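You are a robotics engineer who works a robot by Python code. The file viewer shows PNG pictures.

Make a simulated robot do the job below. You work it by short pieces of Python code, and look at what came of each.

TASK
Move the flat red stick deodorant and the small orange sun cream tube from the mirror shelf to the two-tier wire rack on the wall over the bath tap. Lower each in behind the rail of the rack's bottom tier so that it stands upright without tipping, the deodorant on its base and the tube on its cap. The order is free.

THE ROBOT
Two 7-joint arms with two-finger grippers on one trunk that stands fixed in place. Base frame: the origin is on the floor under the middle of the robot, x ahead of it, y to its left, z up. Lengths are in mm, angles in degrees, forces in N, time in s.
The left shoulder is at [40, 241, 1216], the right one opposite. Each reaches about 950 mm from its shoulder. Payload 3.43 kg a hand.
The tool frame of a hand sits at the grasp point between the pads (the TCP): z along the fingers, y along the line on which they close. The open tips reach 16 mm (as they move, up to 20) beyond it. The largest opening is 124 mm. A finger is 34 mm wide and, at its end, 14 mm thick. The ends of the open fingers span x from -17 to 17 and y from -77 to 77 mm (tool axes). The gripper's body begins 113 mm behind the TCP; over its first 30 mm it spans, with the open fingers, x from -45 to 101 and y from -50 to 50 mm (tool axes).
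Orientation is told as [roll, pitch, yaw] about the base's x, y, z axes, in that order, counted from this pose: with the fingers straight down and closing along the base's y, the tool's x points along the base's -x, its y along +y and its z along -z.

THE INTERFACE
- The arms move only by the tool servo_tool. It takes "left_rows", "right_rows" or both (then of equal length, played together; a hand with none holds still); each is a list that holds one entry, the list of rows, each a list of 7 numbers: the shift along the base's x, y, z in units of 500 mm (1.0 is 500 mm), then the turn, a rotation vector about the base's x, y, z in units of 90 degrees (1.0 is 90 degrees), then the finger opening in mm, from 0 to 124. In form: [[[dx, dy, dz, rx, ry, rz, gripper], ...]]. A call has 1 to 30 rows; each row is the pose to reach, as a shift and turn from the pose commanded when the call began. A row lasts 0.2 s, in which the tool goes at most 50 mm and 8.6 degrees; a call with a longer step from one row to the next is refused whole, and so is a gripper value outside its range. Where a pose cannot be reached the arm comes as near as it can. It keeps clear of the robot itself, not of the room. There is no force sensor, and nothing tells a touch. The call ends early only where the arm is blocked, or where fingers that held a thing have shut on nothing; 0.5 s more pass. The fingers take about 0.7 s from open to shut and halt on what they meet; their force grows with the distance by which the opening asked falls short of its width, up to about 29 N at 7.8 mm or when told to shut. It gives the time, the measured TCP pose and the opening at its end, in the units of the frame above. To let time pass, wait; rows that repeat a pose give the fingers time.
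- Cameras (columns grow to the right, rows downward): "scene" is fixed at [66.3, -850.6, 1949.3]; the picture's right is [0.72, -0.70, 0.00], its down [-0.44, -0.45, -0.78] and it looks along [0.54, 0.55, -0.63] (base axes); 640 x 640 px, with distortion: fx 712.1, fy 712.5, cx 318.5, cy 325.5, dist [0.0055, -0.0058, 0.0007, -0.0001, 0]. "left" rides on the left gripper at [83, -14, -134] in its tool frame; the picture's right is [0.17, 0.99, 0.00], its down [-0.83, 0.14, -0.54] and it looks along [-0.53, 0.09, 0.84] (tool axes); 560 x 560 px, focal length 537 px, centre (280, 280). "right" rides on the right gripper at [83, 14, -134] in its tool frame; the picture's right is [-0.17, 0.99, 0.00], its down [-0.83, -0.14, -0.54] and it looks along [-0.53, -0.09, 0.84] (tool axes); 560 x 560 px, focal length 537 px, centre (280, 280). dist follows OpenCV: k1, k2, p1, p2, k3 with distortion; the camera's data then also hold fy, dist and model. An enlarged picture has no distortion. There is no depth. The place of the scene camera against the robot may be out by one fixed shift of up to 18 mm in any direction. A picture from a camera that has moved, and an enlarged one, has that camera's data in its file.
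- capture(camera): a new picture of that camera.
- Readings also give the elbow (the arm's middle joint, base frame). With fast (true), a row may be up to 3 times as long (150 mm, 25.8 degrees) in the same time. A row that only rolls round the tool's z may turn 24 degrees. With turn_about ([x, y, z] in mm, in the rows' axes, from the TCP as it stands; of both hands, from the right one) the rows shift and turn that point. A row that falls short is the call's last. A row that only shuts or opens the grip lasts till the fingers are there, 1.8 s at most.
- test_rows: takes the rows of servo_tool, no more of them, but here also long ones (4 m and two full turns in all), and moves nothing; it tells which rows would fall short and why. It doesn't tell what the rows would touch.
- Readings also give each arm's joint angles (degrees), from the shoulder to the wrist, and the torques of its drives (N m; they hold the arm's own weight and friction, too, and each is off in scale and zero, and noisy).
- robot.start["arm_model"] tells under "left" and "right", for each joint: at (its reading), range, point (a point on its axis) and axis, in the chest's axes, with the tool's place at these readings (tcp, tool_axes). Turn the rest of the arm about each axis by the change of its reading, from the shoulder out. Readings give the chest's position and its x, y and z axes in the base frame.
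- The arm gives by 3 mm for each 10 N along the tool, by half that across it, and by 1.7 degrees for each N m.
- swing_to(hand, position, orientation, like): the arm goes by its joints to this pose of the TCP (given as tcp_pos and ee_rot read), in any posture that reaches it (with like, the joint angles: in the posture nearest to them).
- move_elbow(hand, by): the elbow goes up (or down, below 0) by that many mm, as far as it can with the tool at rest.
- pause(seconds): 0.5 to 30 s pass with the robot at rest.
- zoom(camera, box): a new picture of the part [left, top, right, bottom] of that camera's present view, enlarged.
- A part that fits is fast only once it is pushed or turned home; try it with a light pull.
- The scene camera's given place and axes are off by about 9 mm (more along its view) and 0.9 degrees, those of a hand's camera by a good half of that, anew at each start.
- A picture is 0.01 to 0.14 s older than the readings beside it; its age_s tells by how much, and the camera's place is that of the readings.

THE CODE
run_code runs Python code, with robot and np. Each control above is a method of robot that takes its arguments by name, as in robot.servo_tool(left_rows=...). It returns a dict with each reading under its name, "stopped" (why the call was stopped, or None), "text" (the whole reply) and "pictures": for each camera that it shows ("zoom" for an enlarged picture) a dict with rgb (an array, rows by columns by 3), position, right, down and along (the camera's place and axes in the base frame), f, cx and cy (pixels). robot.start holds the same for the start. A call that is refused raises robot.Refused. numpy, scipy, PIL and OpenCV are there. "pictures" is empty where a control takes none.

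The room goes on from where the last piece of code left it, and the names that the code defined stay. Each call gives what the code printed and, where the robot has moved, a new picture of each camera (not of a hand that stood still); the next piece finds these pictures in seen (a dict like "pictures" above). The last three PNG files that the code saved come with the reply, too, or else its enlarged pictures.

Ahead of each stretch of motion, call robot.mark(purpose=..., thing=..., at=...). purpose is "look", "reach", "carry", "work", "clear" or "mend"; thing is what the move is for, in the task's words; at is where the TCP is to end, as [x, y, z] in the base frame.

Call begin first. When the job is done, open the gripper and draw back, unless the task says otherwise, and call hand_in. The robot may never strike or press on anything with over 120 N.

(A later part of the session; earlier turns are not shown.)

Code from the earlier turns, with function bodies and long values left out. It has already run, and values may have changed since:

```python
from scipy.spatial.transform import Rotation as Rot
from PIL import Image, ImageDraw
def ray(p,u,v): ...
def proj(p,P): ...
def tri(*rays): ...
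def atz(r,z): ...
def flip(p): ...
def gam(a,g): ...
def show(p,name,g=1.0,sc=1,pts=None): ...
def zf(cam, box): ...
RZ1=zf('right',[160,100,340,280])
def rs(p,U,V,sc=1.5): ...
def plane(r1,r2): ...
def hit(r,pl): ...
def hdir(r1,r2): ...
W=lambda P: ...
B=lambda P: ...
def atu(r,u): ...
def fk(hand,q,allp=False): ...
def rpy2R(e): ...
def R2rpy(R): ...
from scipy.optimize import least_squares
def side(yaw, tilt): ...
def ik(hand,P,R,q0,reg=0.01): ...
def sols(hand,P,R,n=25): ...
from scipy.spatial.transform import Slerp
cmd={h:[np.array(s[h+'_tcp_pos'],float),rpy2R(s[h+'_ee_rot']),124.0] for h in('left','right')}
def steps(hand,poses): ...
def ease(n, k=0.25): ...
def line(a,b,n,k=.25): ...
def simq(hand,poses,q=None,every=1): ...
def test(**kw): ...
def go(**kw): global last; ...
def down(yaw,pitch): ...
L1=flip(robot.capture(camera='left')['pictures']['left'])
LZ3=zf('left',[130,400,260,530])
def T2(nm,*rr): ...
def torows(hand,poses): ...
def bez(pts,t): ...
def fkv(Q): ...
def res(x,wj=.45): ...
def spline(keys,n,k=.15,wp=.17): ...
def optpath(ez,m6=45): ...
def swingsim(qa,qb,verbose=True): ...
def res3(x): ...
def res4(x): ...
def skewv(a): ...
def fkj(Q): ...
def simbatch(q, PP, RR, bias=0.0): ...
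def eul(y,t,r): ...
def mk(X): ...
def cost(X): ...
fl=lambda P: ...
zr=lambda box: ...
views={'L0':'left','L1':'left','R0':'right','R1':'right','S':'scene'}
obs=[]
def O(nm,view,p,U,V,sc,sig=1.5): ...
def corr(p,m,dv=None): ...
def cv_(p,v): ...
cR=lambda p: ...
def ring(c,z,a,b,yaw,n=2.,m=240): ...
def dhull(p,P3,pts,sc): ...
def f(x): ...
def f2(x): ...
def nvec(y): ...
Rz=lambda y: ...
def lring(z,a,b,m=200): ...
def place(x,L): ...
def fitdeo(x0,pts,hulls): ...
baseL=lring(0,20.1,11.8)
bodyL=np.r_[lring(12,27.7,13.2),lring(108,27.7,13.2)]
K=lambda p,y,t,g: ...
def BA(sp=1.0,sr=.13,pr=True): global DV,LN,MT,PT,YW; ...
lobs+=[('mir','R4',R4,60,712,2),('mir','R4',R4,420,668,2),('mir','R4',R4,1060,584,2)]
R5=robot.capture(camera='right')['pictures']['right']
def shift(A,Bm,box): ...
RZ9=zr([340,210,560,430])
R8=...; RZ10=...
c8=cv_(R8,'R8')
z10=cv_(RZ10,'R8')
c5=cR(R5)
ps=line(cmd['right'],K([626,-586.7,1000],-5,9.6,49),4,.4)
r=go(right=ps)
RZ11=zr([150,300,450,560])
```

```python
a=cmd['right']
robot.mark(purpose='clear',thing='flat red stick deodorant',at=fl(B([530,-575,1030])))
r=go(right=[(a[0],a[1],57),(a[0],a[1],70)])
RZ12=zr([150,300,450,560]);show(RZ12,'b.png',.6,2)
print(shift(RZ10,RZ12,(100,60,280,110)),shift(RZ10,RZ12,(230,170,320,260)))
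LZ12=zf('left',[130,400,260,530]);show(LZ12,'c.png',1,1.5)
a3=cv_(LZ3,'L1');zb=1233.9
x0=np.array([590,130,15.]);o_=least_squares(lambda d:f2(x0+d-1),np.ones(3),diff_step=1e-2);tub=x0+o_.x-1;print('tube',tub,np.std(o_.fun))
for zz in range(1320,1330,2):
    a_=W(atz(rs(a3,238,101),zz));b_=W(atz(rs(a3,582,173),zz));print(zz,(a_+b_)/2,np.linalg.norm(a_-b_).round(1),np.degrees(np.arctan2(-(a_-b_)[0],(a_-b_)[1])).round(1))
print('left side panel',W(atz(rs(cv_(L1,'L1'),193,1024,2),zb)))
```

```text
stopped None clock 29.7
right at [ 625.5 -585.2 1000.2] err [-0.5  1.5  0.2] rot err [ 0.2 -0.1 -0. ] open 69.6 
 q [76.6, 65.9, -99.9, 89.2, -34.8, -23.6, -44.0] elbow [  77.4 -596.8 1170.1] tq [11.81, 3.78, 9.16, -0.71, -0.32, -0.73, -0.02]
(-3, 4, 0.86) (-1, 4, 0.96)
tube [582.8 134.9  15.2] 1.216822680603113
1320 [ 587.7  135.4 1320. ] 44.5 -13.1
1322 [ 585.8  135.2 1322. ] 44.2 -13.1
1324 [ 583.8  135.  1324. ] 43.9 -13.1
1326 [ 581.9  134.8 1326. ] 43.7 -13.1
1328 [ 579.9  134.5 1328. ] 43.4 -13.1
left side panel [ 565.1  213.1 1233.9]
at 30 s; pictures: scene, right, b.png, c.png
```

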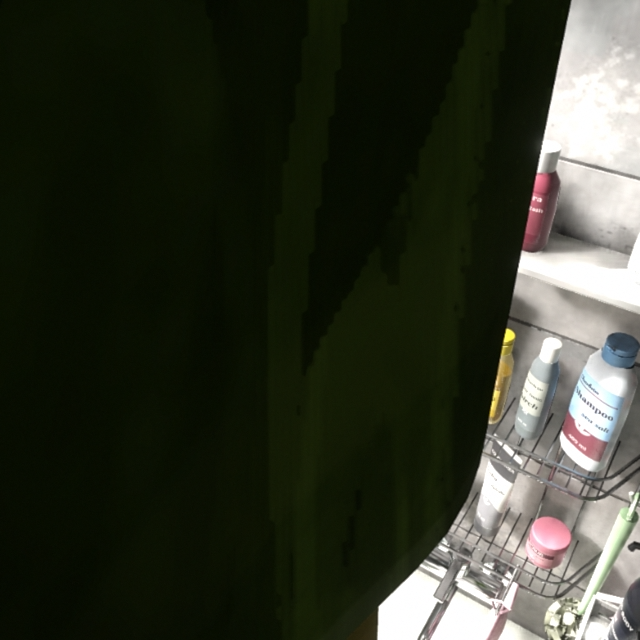

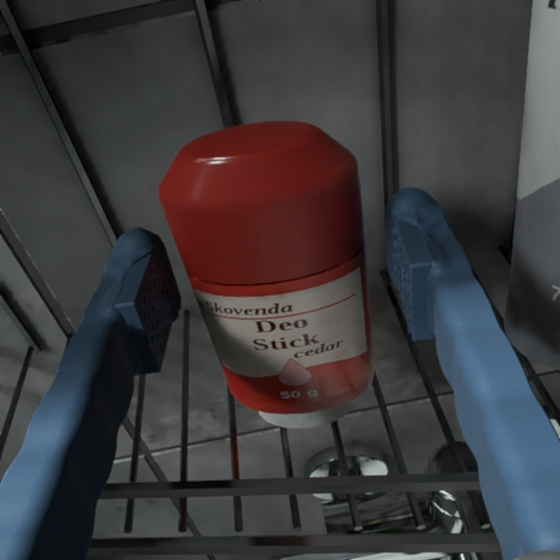

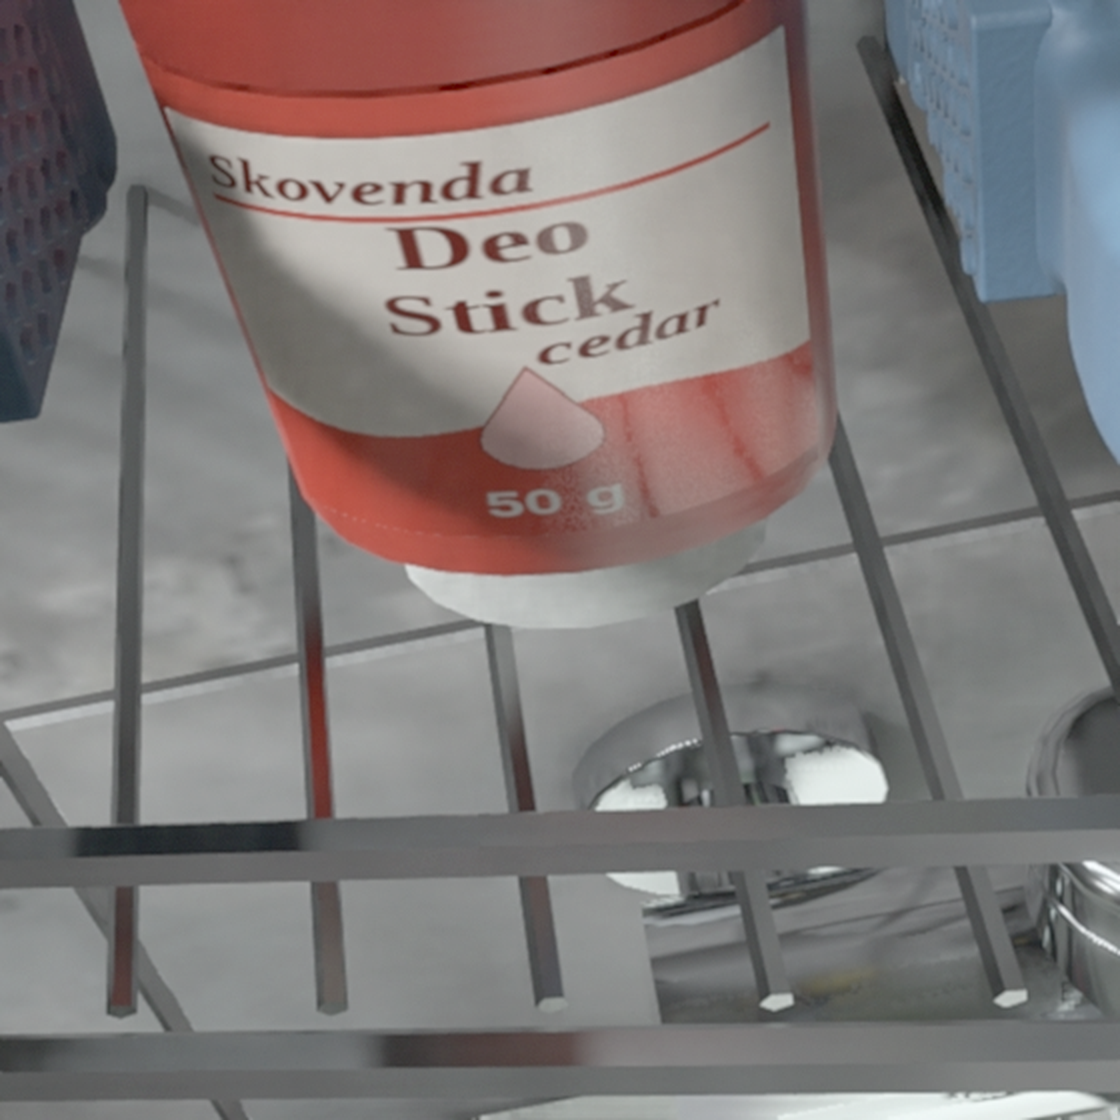

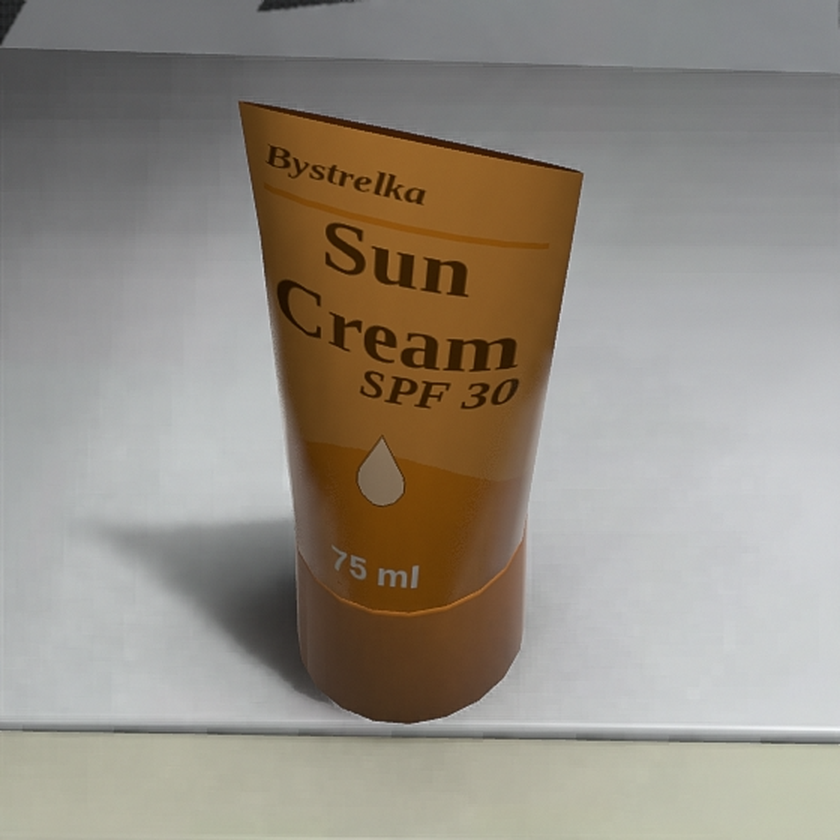

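```python
tubC=np.array([582.8,134.9,1234.])
Ptp=tubC+[0,0,70]-66*nvec(-13)
keys=[cmd['right'],K([580,-582.7,1006],-5,9.6,70),K([525,-560,1055],-10,10,70),K([484,-495,1190],-25,11,70),K([452,-355,1305],-30,12,70),K([448,-190,1335],-22,13,70),K([470,30,1325],-12,14,70),K(Ptp,-13,15,70)]
pb=spline(keys,30,.13,.5);print(steps('right',pb).max(0))
qq=simq('right',pb,every=2);test(right=pb)
test(right=pb[1::2]+[K(tubC+[0,0,58],-13,15,70)])
```

```text
[38.8  3.8]
0 tcp [ 621. -586. 1000.] [  76.   67. -100.   90.  -35.  -24.  -44.] e0.0 elb [  74. -598. 1170.] wr [ 380. -565. 1041.]
2 tcp [ 583. -583. 1005.] [  77.   73. -101.   98.  -34.  -26.  -45.] e0.0 elb [  38. -606. 1178.] wr [ 342. -562. 1046.]
4 tcp [ 530. -563. 1048.] [  83.   81. -104.  114.  -11.  -36.  -62.] e0.0 elb [ -13. -611. 1198.] wr [ 291. -524. 1090.]
6 tcp [ 501. -536. 1112.] [  90.   83. -101.  127.   14.  -55.  -73.] e0.0 elb [ -27. -611. 1210.] wr [ 270. -467. 1156.]
8 tcp [ 487. -503. 1177.] [ 97.  79. -96. 135.  36. -80. -72.] e0.0 elb [   2. -611. 1225.] wr [ 266. -406. 1224.]
10 tcp [ 473. -457. 1236.] [ 105.   70.  -92.  140.   57. -104.  -62.] e0.0 elb [  55. -603. 1254.] wr [ 262. -342. 1284.]
12 tcp [ 459. -398. 1283.] [ 114.   59.  -90.  141.   79. -125.  -47.] e0.0 elb [ 111. -578. 1303.] wr [ 252. -276. 1333.]
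14 tcp [ 450. -329. 1314.] [ 125.   47.  -93.  140.   97. -136.  -31.] e0.0 elb [ 149. -534. 1371.] wr [ 241. -212. 1366.]
16 tcp [ 447. -256. 1330.] [ 132.   35.  -94.  137.  106. -137.  -23.] e0.0 elb [ 176. -478. 1425.] wr [ 232. -151. 1383.]
18 tcp [ 448. -179. 1335.] [ 134.   24.  -93.  134.  110. -135.  -20.] e0.0 elb [ 200. -419. 1456.] wr [ 226.  -92. 1391.]
20 tcp [ 450. -103. 1336.] [ 135.   14.  -91.  128.  111. -134.  -18.] e0.0 elb [ 223. -359. 1470.] wr [ 222.  -34. 1392.]
22 tcp [ 458.  -28. 1331.] [ 134.    4.  -89.  120.  110. -133.  -19.] e0.0 elb [ 245. -297. 1470.] wr [ 226.   27. 1389.]
24 tcp [ 474.   44. 1323.] [ 131.   -7.  -88.  109.  107. -132.  -21.] e0.0 elb [ 264. -232. 1455.] wr [ 242.   94. 1382.]
26 tcp [ 500.  110. 1312.] [ 128.  -17.  -88.   95.  102. -131.  -26.] e0.0 elb [ 276. -168. 1426.] wr [ 269.  162. 1373.]
28 tcp [ 516.  145. 1305.] [ 128.  -23.  -90.   86.   99. -126.  -31.] e1.7 elb [ 272. -134. 1417.] wr [ 285.  196. 1368.]
29 tcp [ 518.  150. 1304.] [ 128.  -23.  -90.   86.   98. -124.  -31.] e4.6 elb [ 273. -135. 1416.] wr [ 287.  196. 1368.]
right hand would fall short: row 28, 29, 30 (row 28: the arm would meet the robot's body; short by 13.0 mm and 0.0 degrees; no clear posture reaches the last pose from here; it does with the tool turned by [4.0, 0.0, 14.0] degrees about the base axes)
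right hand would fall short: row 14, 15, 16 (row 14: the arm would meet the robot's body; short by 9.0 mm and 0.0 degrees; another posture of the arm reaches the last pose)
at 30 s; pictures: scene
```

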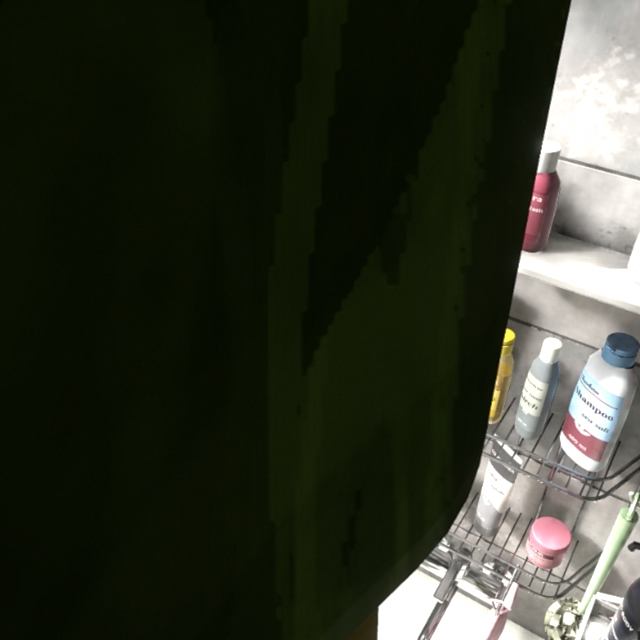

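```python
def tr(ps): return robot.test_rows(right_rows=torows('right',ps))['text']
base=pb[1:22:2]
for tilt in (10,15):
  for yp,d,yg in ((0,50,-13),(0,50,-9),(0,50,-5),(-5,45,-5),(3,50,0)):
    pre=tubC+[0,0,64]-d*nvec(yp)
    ps=base+[K([470,30,1315],0,tilt,70),K(pre,yp,tilt,70),K(tubC+[0,0,58],yg,tilt,70)]
    print(tilt,yp,d,yg,len(ps),tr(ps))
for g in ([128,-23,-90,86,98,-124,-31],[110,-18,-75,80,80,-130,-40],[95,-18,-60,80,60,-135,-55]):
    for y in(-13,-8):
        q,e=ik('right',B(tubC+[0,0,58]),side(y,12),np.array(g,float));print(y,q.round(0),round(e,1),W(fk('right',q,True)[2][3]))
```

```text
10 0 50 -13 14 every row is in reach
10 0 50 -9 14 every row is in reach
10 0 50 -5 14 every row is in reach
10 -5 45 -5 14 every row is in reach
10 3 50 0 14 every row is in reach
15 0 50 -13 14 right hand would fall short: row 14 (row 14: the arm would meet the robot's body; short by 4.0 mm and 1.0 degrees; another posture of the arm reaches the last pose)
15 0 50 -9 14 every row is in reach
15 0 50 -5 14 every row is in reach
15 -5 45 -5 14 every row is in reach
15 3 50 0 14 every row is in reach
-13 [ 117.  -23.  -90.   79.   82. -123.  -40.] 0.3 [ 306.7 -142.5 1360.5]
-8 [ 122.  -20.  -95.   84.   81. -111.  -42.] 0.0 [ 295.5 -158.5 1391.9]
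-13 [ 116.  -23.  -90.   79.   81. -123.  -40.] 0.3 [ 307.6 -142.7 1358.7]
-8 [ 108.  -20.  -83.   84.   72. -125.  -46.] 0.0 [ 327.3 -164.7 1321.9]
-13 [ 116.  -23.  -90.   79.   81. -124.  -40.] 0.3 [ 308.4 -142.9 1357. ]
-8 [  94.  -23.  -72.   84.   59. -133.  -55.] 0.0 [ 338.9 -151.5 1246. ]
at 30 s; pictures: scene
```

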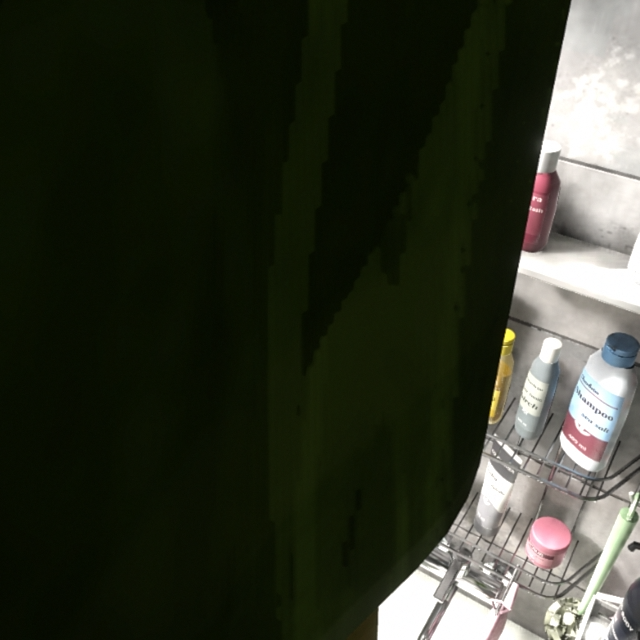

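```python
Ptp=tubC+[0,0,66]-58*nvec(-3)
keys=[cmd['right'],K([580,-582.7,1006],-5,9.6,70),K([525,-560,1055],-10,10,70),K([484,-495,1190],-25,10.5,70),K([452,-355,1303],-30,11,70),K([448,-190,1328],-21,11.5,70),K([480,30,1316],-6,12,70),K(Ptp,-2,12,70)]
pb=spline(keys,30,.13,.5);print(steps('right',pb).max(0))
for p in pb[:4]+pb[-4:]: print(W(p[0]))
tt=tr(pb);print(tt)
if 'every row is in reach' in tt:
    robot.mark(purpose='reach',thing='small orange sun cream tube',at=fl(B(Ptp)))
    r=go(right=pb)
    R10=robot.capture(camera='right')['pictures']['right'];st10=r
    show(R10,'a.png',.8,2)
    LZ13=zf('left',[110,390,280,560]);show(LZ13,'b.png',1,2)
```

```text
[38.3  3.8]
[ 621.1 -586.5 1000.2]
[ 606.4 -585.7 1001. ]
[ 583.1 -583.2 1005. ]
[ 555.  -575.7 1020.1]
[ 507.1   98.9 1306.2]
[ 516.9  120.6 1302.8]
[ 522.9  133.6 1300.7]
[ 524.9  137.9 1300. ]
every row is in reach
stopped None clock 36.3
right at [ 522.7  140.1 1299.3] err [-2.2  2.2 -0.7] rot err [ 0.1  0.2 -0. ] open 69.6 
 q [114.3, -16.6, -83.6, 96.6, 81.5, -127.2, -38.5] elbow [ 316.5 -184.  1359.3] tq [10.08, 6.35, 8.31, -3.31, -1.14, -0.77, -0.03]
at 36 s; pictures: scene, right, a.png, b.png
```

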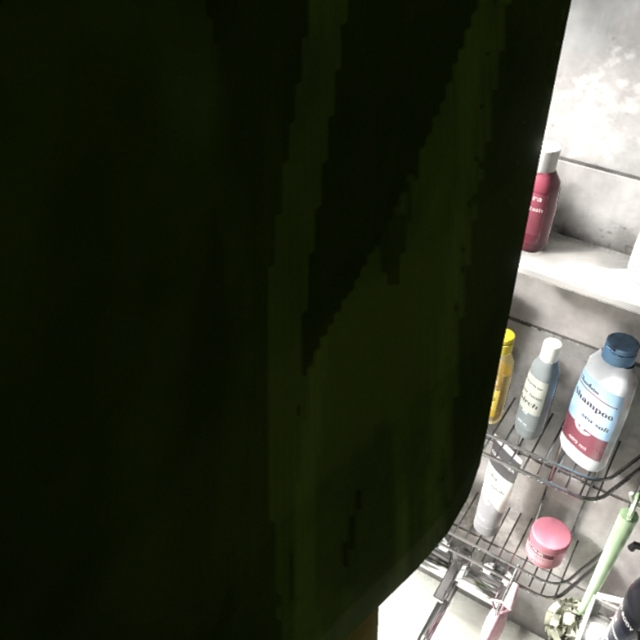

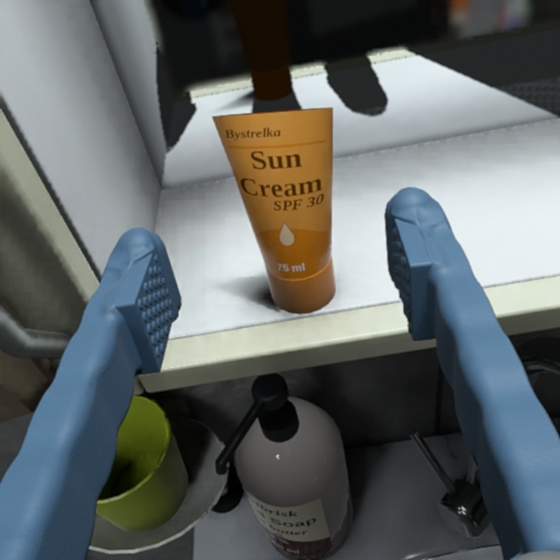

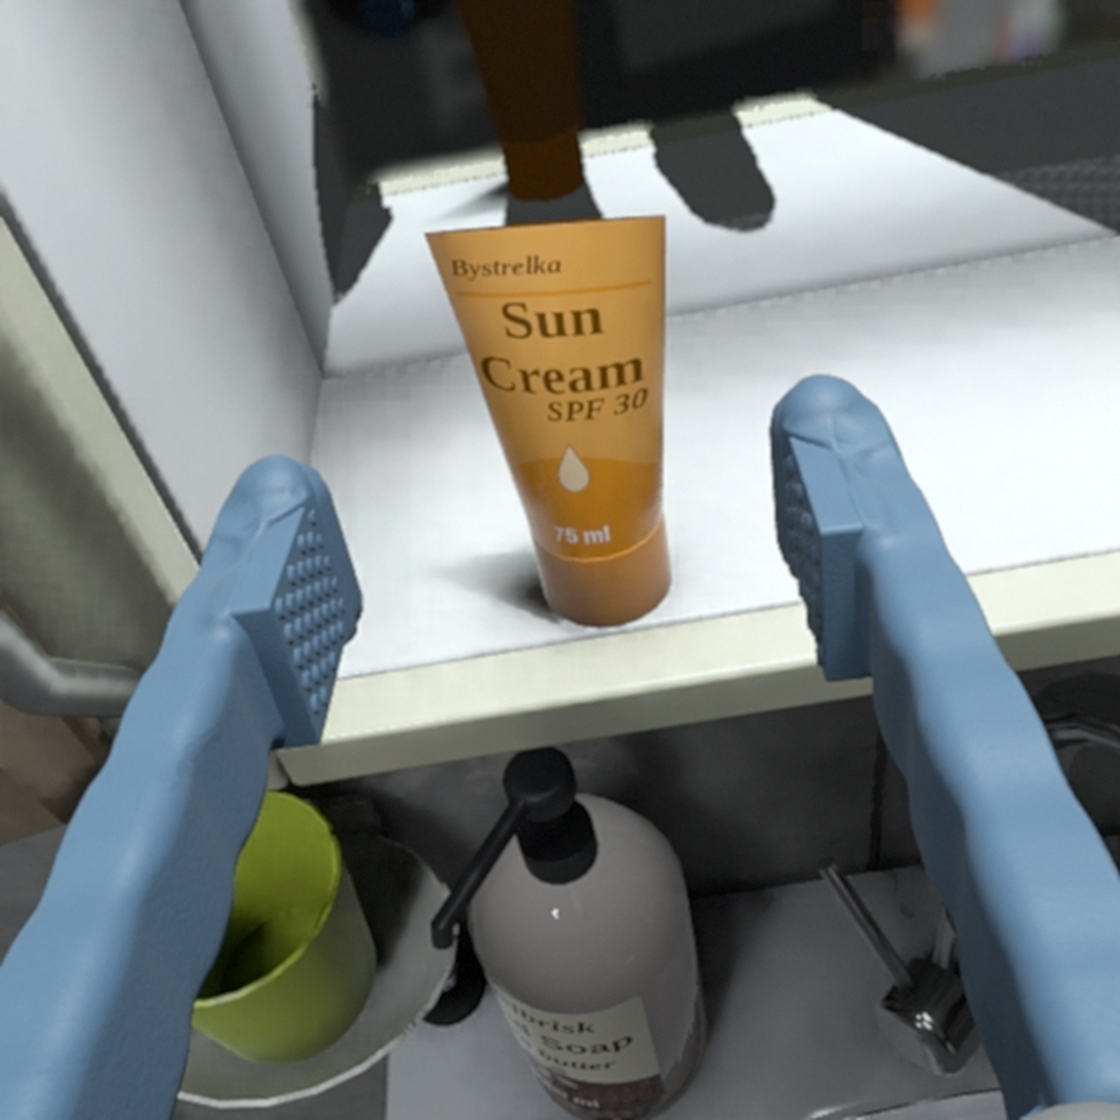

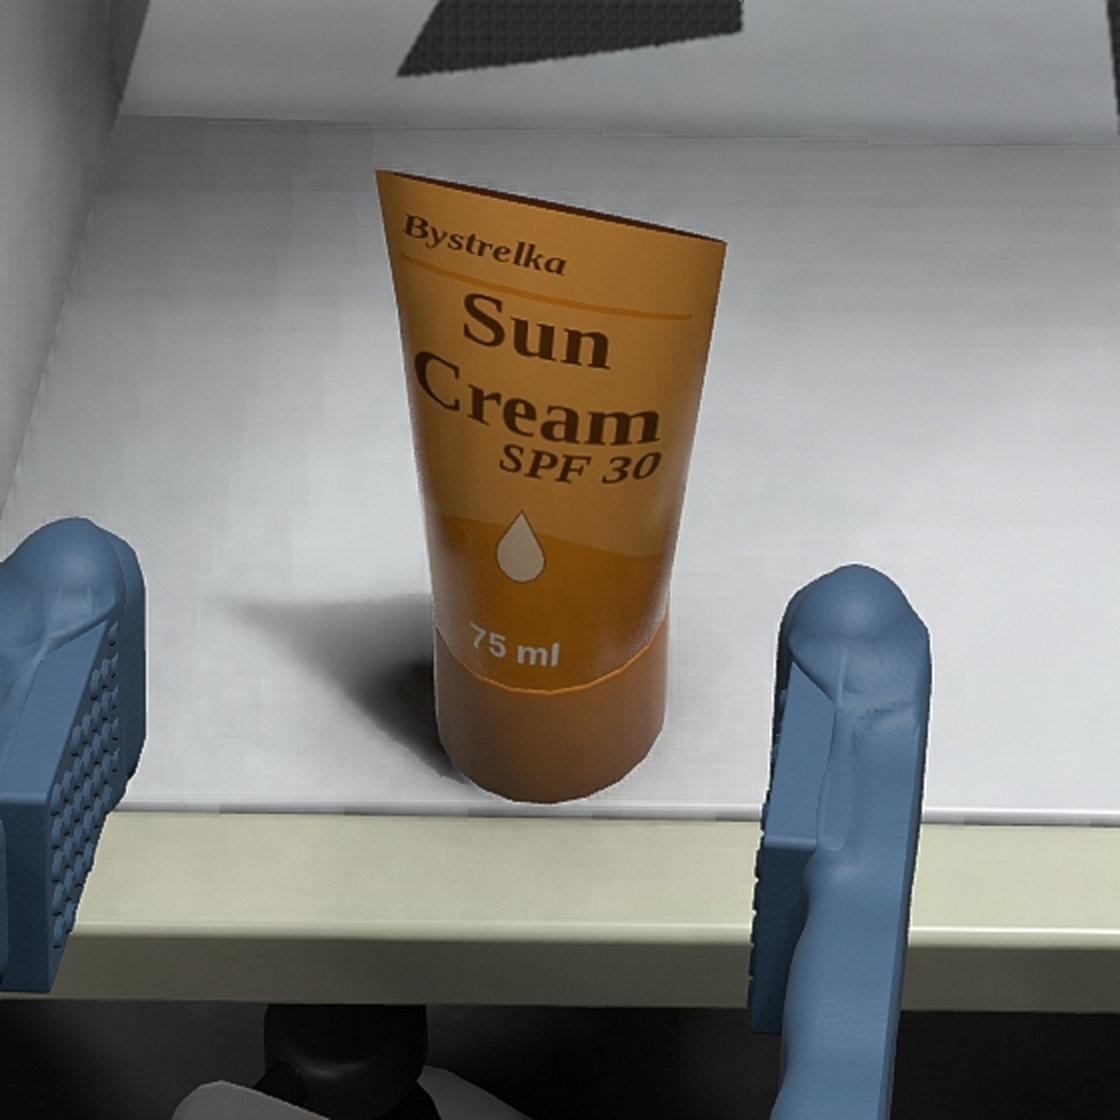

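```python
views['R10']='right'
for nm,a,b in [('tL',(375,170),(425,234)),('tR',(726,242),(665,215)),('tdrop',(521,511),(570,446)),('tlL',(402,259),(459,294)),('tlR',(691,317),(651,282)),('tpa',(764,841),(821,532)),('tpb',(752,1030),(827,680)),('tpd',(46,799),(272,607)),('tpe',(50,991),(320,742))]:
    O(nm,'L1',LZ13,*a,2,2);O(nm,'R10',R10,*b,2,1.5)
lobs+=[('mir','R10',R10,400,366,2),('mir','R10',R10,1000,258,2),('shelf','R10',R10,340,680,2),('shelf','R10',R10,1110,553,2)]
BA(pr=False)
for k in('tL','tR','tdrop','tlL','tlR','tpa','tpb','tpd','tpe'): print(k,W(PT[k]))
tc=(W(PT['tL'])+W(PT['tR']))/2;print('top centre',tc)
c10=cv_(R10,'R10');print('cam shift',W(c10['position'])-W(cR(R10)['position']))
a13=cv_(LZ13,'L1')
def f3(x): return np.r_[dhull(a13,ring(x[:2],x[3],x[2],x[2],0),[(441,742),(462,773),(500,795),(548,802),(600,792),(640,765),(662,730)],2),dhull(c10,ring(x[:2],x[3],x[2],x[2],0),[(548,604),(570,620),(605,626),(640,617),(667,593)],2),5*(x[:2]-tc[:2])]
x0=np.array([583,135,15.,1234]);o_=least_squares(lambda d:f3(x0+d-1),np.ones(4),diff_step=1e-2);tub=x0+o_.x-1;print('tube',tub,np.std(o_.fun))
pm=np.mean([PT[k] for k in('tpa','tpb','tpd','tpe')],0);print('pad back centre in commanded tool frame',(pm-cmd['right'][0])@cmd['right'][1])
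```

```text
chi2 180.60543612327191 136 pad [ 12.1  -0.2 -20.1  -2.2] yaw 13.448126268044708 {'door': array([ 551.3, 1218.5]), 'mir': array([ 689.3, 1233. ]), 'shelf': array([ 567.4, 1232.8])}
left [1.848, 4.371, 5.841, -0.132, 0.098, 0.079, 0.001]
right [1.097, -1.827, -3.303, 0.14, -0.068, -0.259, -0.0]
scene [0.514, 1.294, 0.795, 0.288, 0.266, -0.551, 0.001]
L0 [0.35, 0.65, -0.28, -0.04, 0.04, -0.04]
L1 [-0.16, -0.28, 0.54, 0.02, -0.03, 0.05]
R0 [-0.03, 0.69, -0.09, -0.45, 0.01, -0.03]
R1 [-0.23, -0.69, 0.27, 0.03, 0.01, -0.16]
S [0.01, 0.02, 0.01, 0.01, 0.01, -0.01]
R2 [-0.83, 0.08, 0.22, 0.06, -0.08, -0.01]
R3 [0.92, 0.32, -0.14, 0.02, 0.02, 0.17]
R4 [0.16, 0.22, -0.16, -0.04, 0.01, 0.01]
R7 [0.17, -0.15, 0.28, 0.0, 0.02, -0.03]
R8 [-0.17, -0.06, -0.19, -0.0, -0.01, -0.01]
R10 [-0.82, 0.16, -0.61, 0.05, -0.04, 0.02]
tL [ 588.8  155.5 1323.1]
tR [ 578.8  113.  1323.5]
tdrop [ 573.6  136.6 1281.8]
tlL [ 585.3  151.9 1312.1]
tlR [ 577.8  116.8 1311.9]
tpa [ 505.1  104.1 1315.6]
tpb [ 499.3  104.4 1292.8]
tpd [ 509.4  177.1 1313.8]
tpe [ 502.8  176.9 1291.9]
top centre [ 583.8  134.2 1323.3]
cam shift [-0.5  0.8  0.4]
tube [ 583.7  134.1   15.5 1233.4] 1.2907421537597479
pad back centre in commanded tool frame [ -0.9  -2.  -21.1]
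at 36 s; pictures: none, as the robot has not moved
```

```python
Pg=np.array([583.7,132.3,1290.])+4*nvec(-9)
a=cmd['right'];Re=side(-9.5,12);sl=Slerp([0,1],Rot.from_matrix([a[1],Re]))
ps=[(a[0]+(B(Pg)-a[0])*t,sl(min(1,t)).as_matrix(),70) for t in ease(6,.35)]
tt=tr(ps);print(tt)
if 'every row is in reach' in tt:
    robot.mark(purpose='reach',thing='small orange sun cream tube',at=fl(B(Pg)))
    r=go(right=ps)
    R11=robot.capture(camera='right')['pictures']['right'];st11=r
    show(cR(R11),'a.png',.8,2,[PT[k] for k in('tL','tR','tdrop')])
    LZ14=zf('left',[110,390,280,560]);show(LZ14,'b.png',1,2)
```

```text
every row is in reach
stopped None clock 37.9
right at [ 588.6  133.  1290.5] err [0.9 1.3 0.5] rot err [-0.2  0.1 -0.2] open 69.6 
 q [112.0, -20.4, -87.1, 82.0, 75.5, -121.8, -44.5] elbow [ 321.7 -160.4 1342. ] tq [11.16, 6.52, 7.81, -2.92, -1.22, -0.63, -0.06]
at 38 s; pictures: scene, right, a.png, b.png
```

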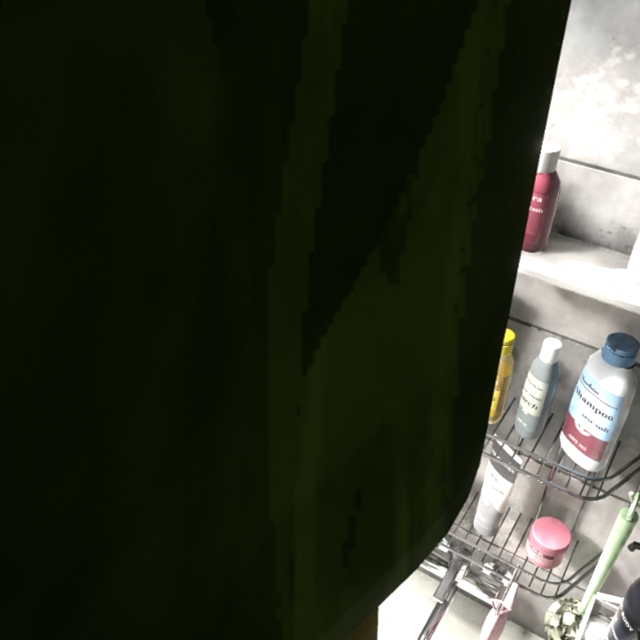

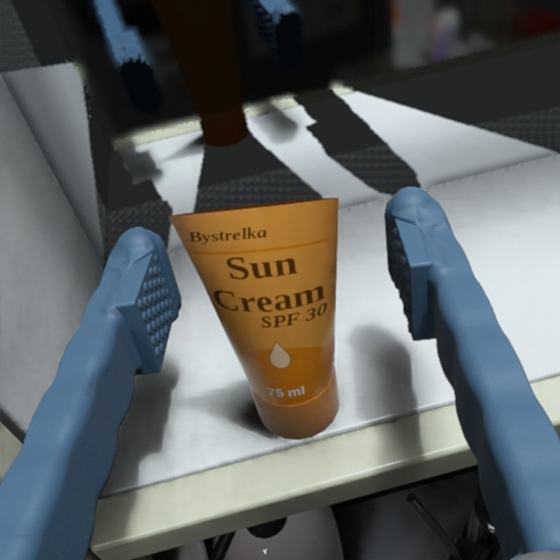

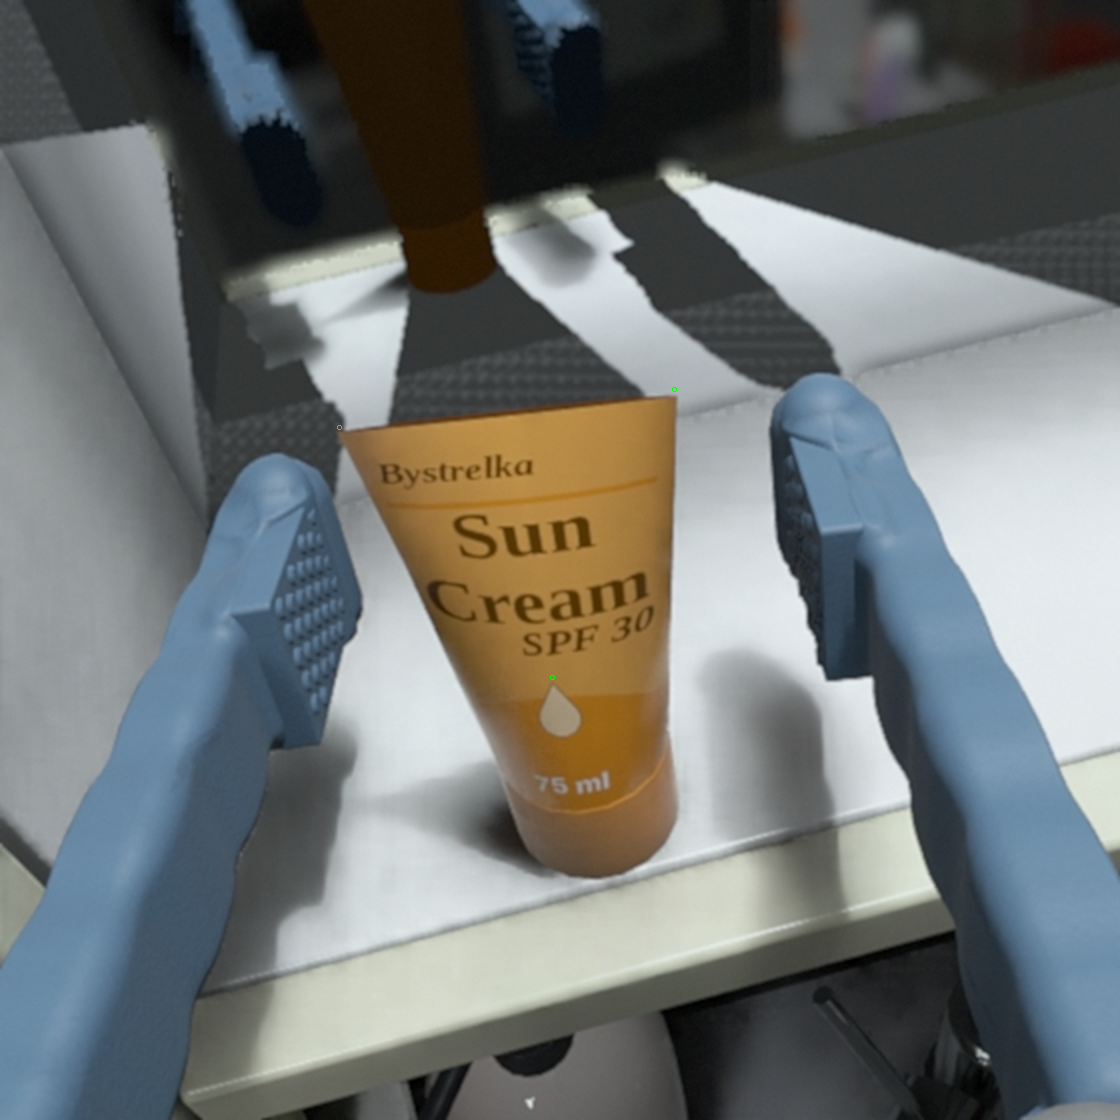

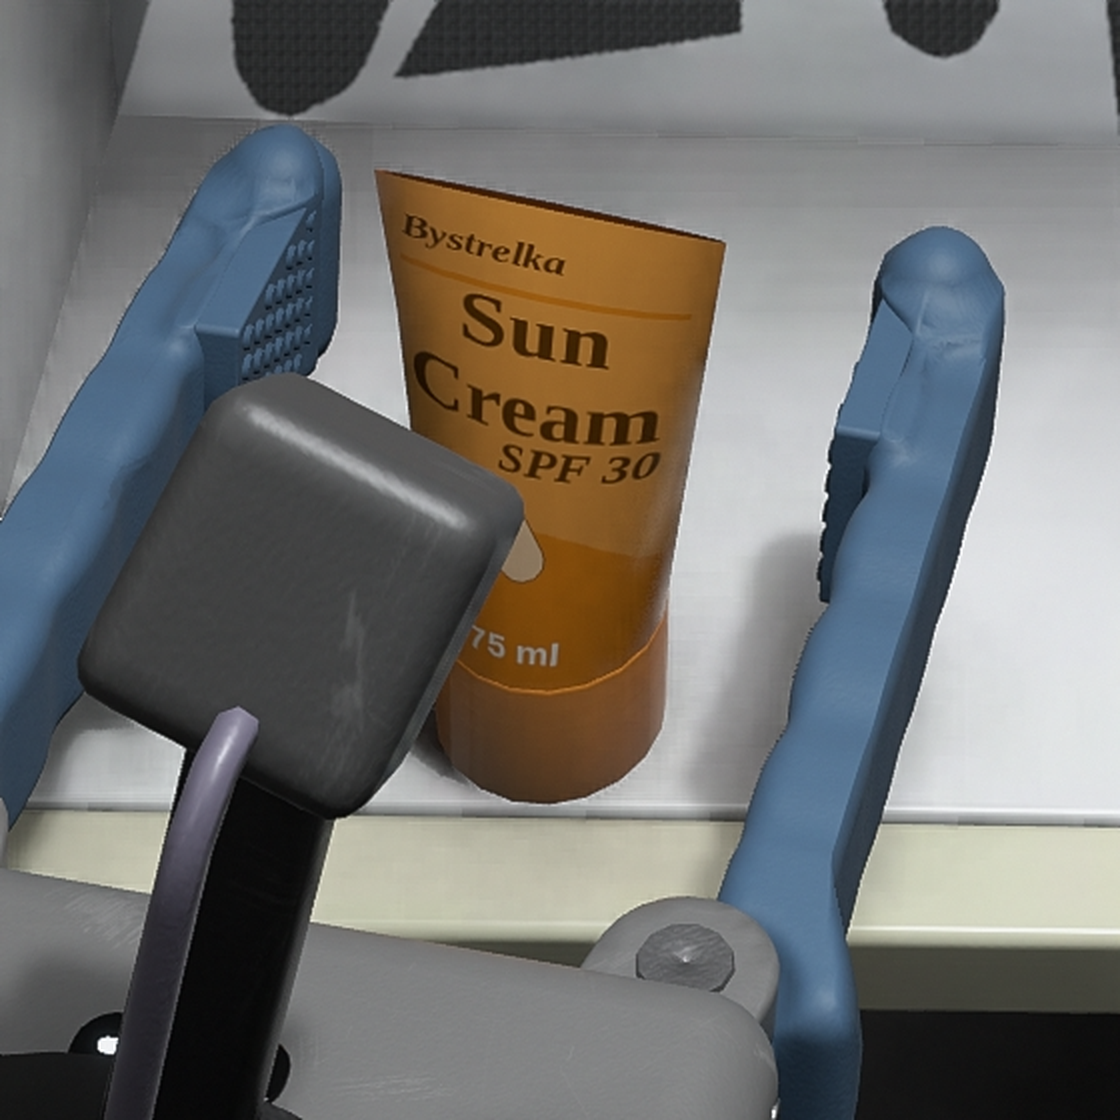

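```python
a14=cv_(LZ14,'L1');c11=cR(R11)
pl_=T2('padL',rs(a14,237,334,2),rs(c11,272,607,2));pr_=T2('padR',rs(a14,837,429,2),rs(c11,821,532,2))
off=(np.r_[tub[:2],0]-(pl_+pr_)/2)@nvec(90-9.5);print('tube left of centre by',off)
if abs(off)<2:
    a=cmd['right']
    r=go(right=[(a[0],a[1],34.5)])
    R12=robot.capture(camera='right')['pictures']['right'];st12=r
    LZ15=zf('left',[110,390,280,560]);show(LZ15,'b.png',1,1.5)
    if 36<r['right_opening']<43:
        robot.mark(purpose='carry',thing='small orange sun cream tube',at=fl(B([648,-487,983])))
        a=cmd['right']
        r=go(right=line(a,K([587,128,1305],-6,12,34.5),3,.4))
        R13=robot.capture(camera='right')['pictures']['right']
        print(shift(R12,R13,(185,222,275,250)),shift(R12,R13,(260,335,310,402)))
        Image.fromarray(np.concatenate([R12['rgb'],R13['rgb']],1)).resize((1680,840),Image.LANCZOS).save('a.png')
```

```text
padL [ 582.4  171.9 1301.3] [0.3, 0.3]
padR [ 566.5   98.5 1305.5] [0.5, 0.5]
tube left of centre by 0.41707568080592633
stopped None clock 38.9
right at [ 588.6  133.1 1290.4] err [0.9 1.4 0.4] rot err [-0.2  0.1 -0.1] open 34.4 
 q [112.0, -20.4, -87.1, 82.0, 75.5, -121.8, -44.5] elbow [ 321.7 -160.4 1342. ] tq [11.71, 5.91, 7.8, -3.15, -1.11, -0.75, -0.03]
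at 39 s; pictures: scene, right, b.png
```

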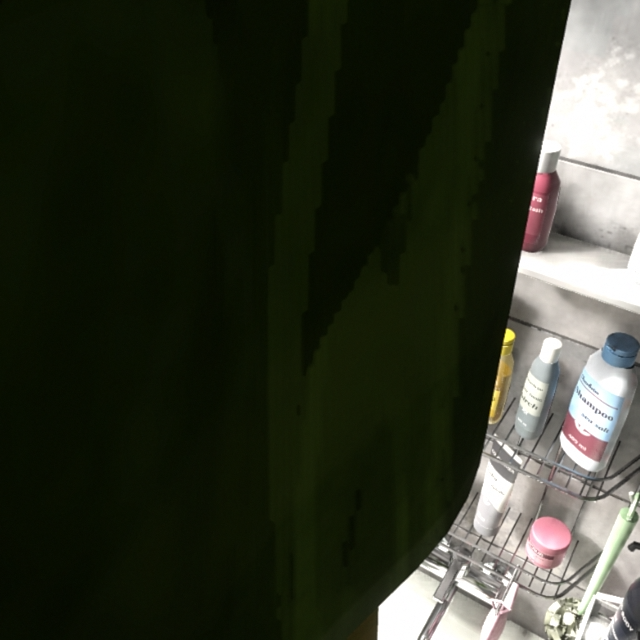

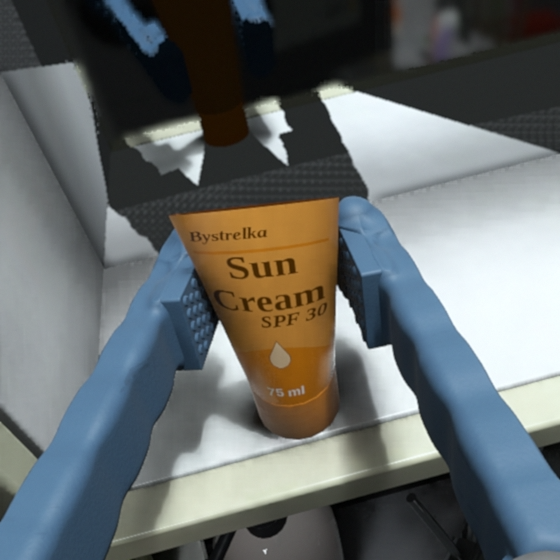

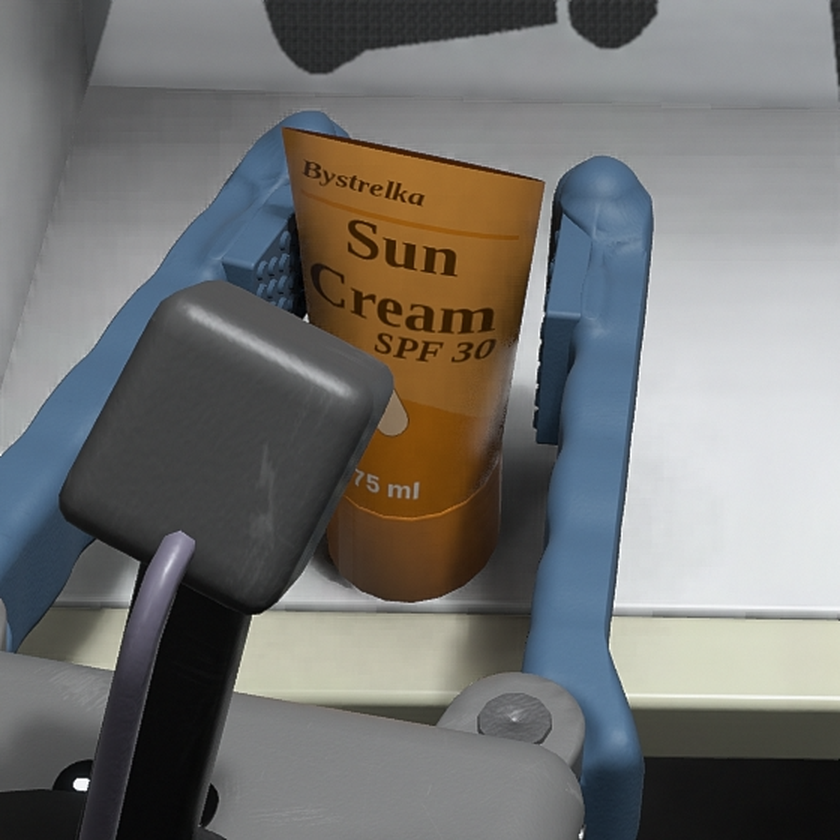

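```python
a15=cv_(LZ15,'L1');c12=cR(R12)
pl_=T2('padL',rs(a15,253,267),ray(c12,180,302));pr_=T2('padR',rs(a15,547,313),ray(c12,363,273));print(np.linalg.norm(pl_-pr_))
a=cmd['right']
r=go(right=[(a[0],a[1],25)])
R12=robot.capture(camera='right')['pictures']['right'];st12=r
LZ15=zf('left',[110,390,280,560]);show(LZ15,'b.png',1,2);show(R12,'a.png',.8,2)
print(shift(R11,R12,(185,222,275,250)),shift(R11,R12,(260,335,310,402)))
```

```text
padL [ 585.   160.8 1294.9] [0.4, 0.4]
padR [ 565.7  111.3 1307.7] [0.4, 0.4]
54.612043117526376
stopped None clock 39.9
right at [ 588.6  133.1 1290.5] err [0.9 1.4 0.5] rot err [-0.2  0.   0. ] open 29.4 
 q [112.0, -20.4, -87.1, 82.0, 75.5, -121.8, -44.5] elbow [ 321.7 -160.4 1342. ] tq [11.51, 6.08, 7.71, -3.08, -1.06, -0.69, -0.05]
(6, -1, 0.96) (2, 0, 0.97)
at 40 s; pictures: scene, right, b.png, a.png
```

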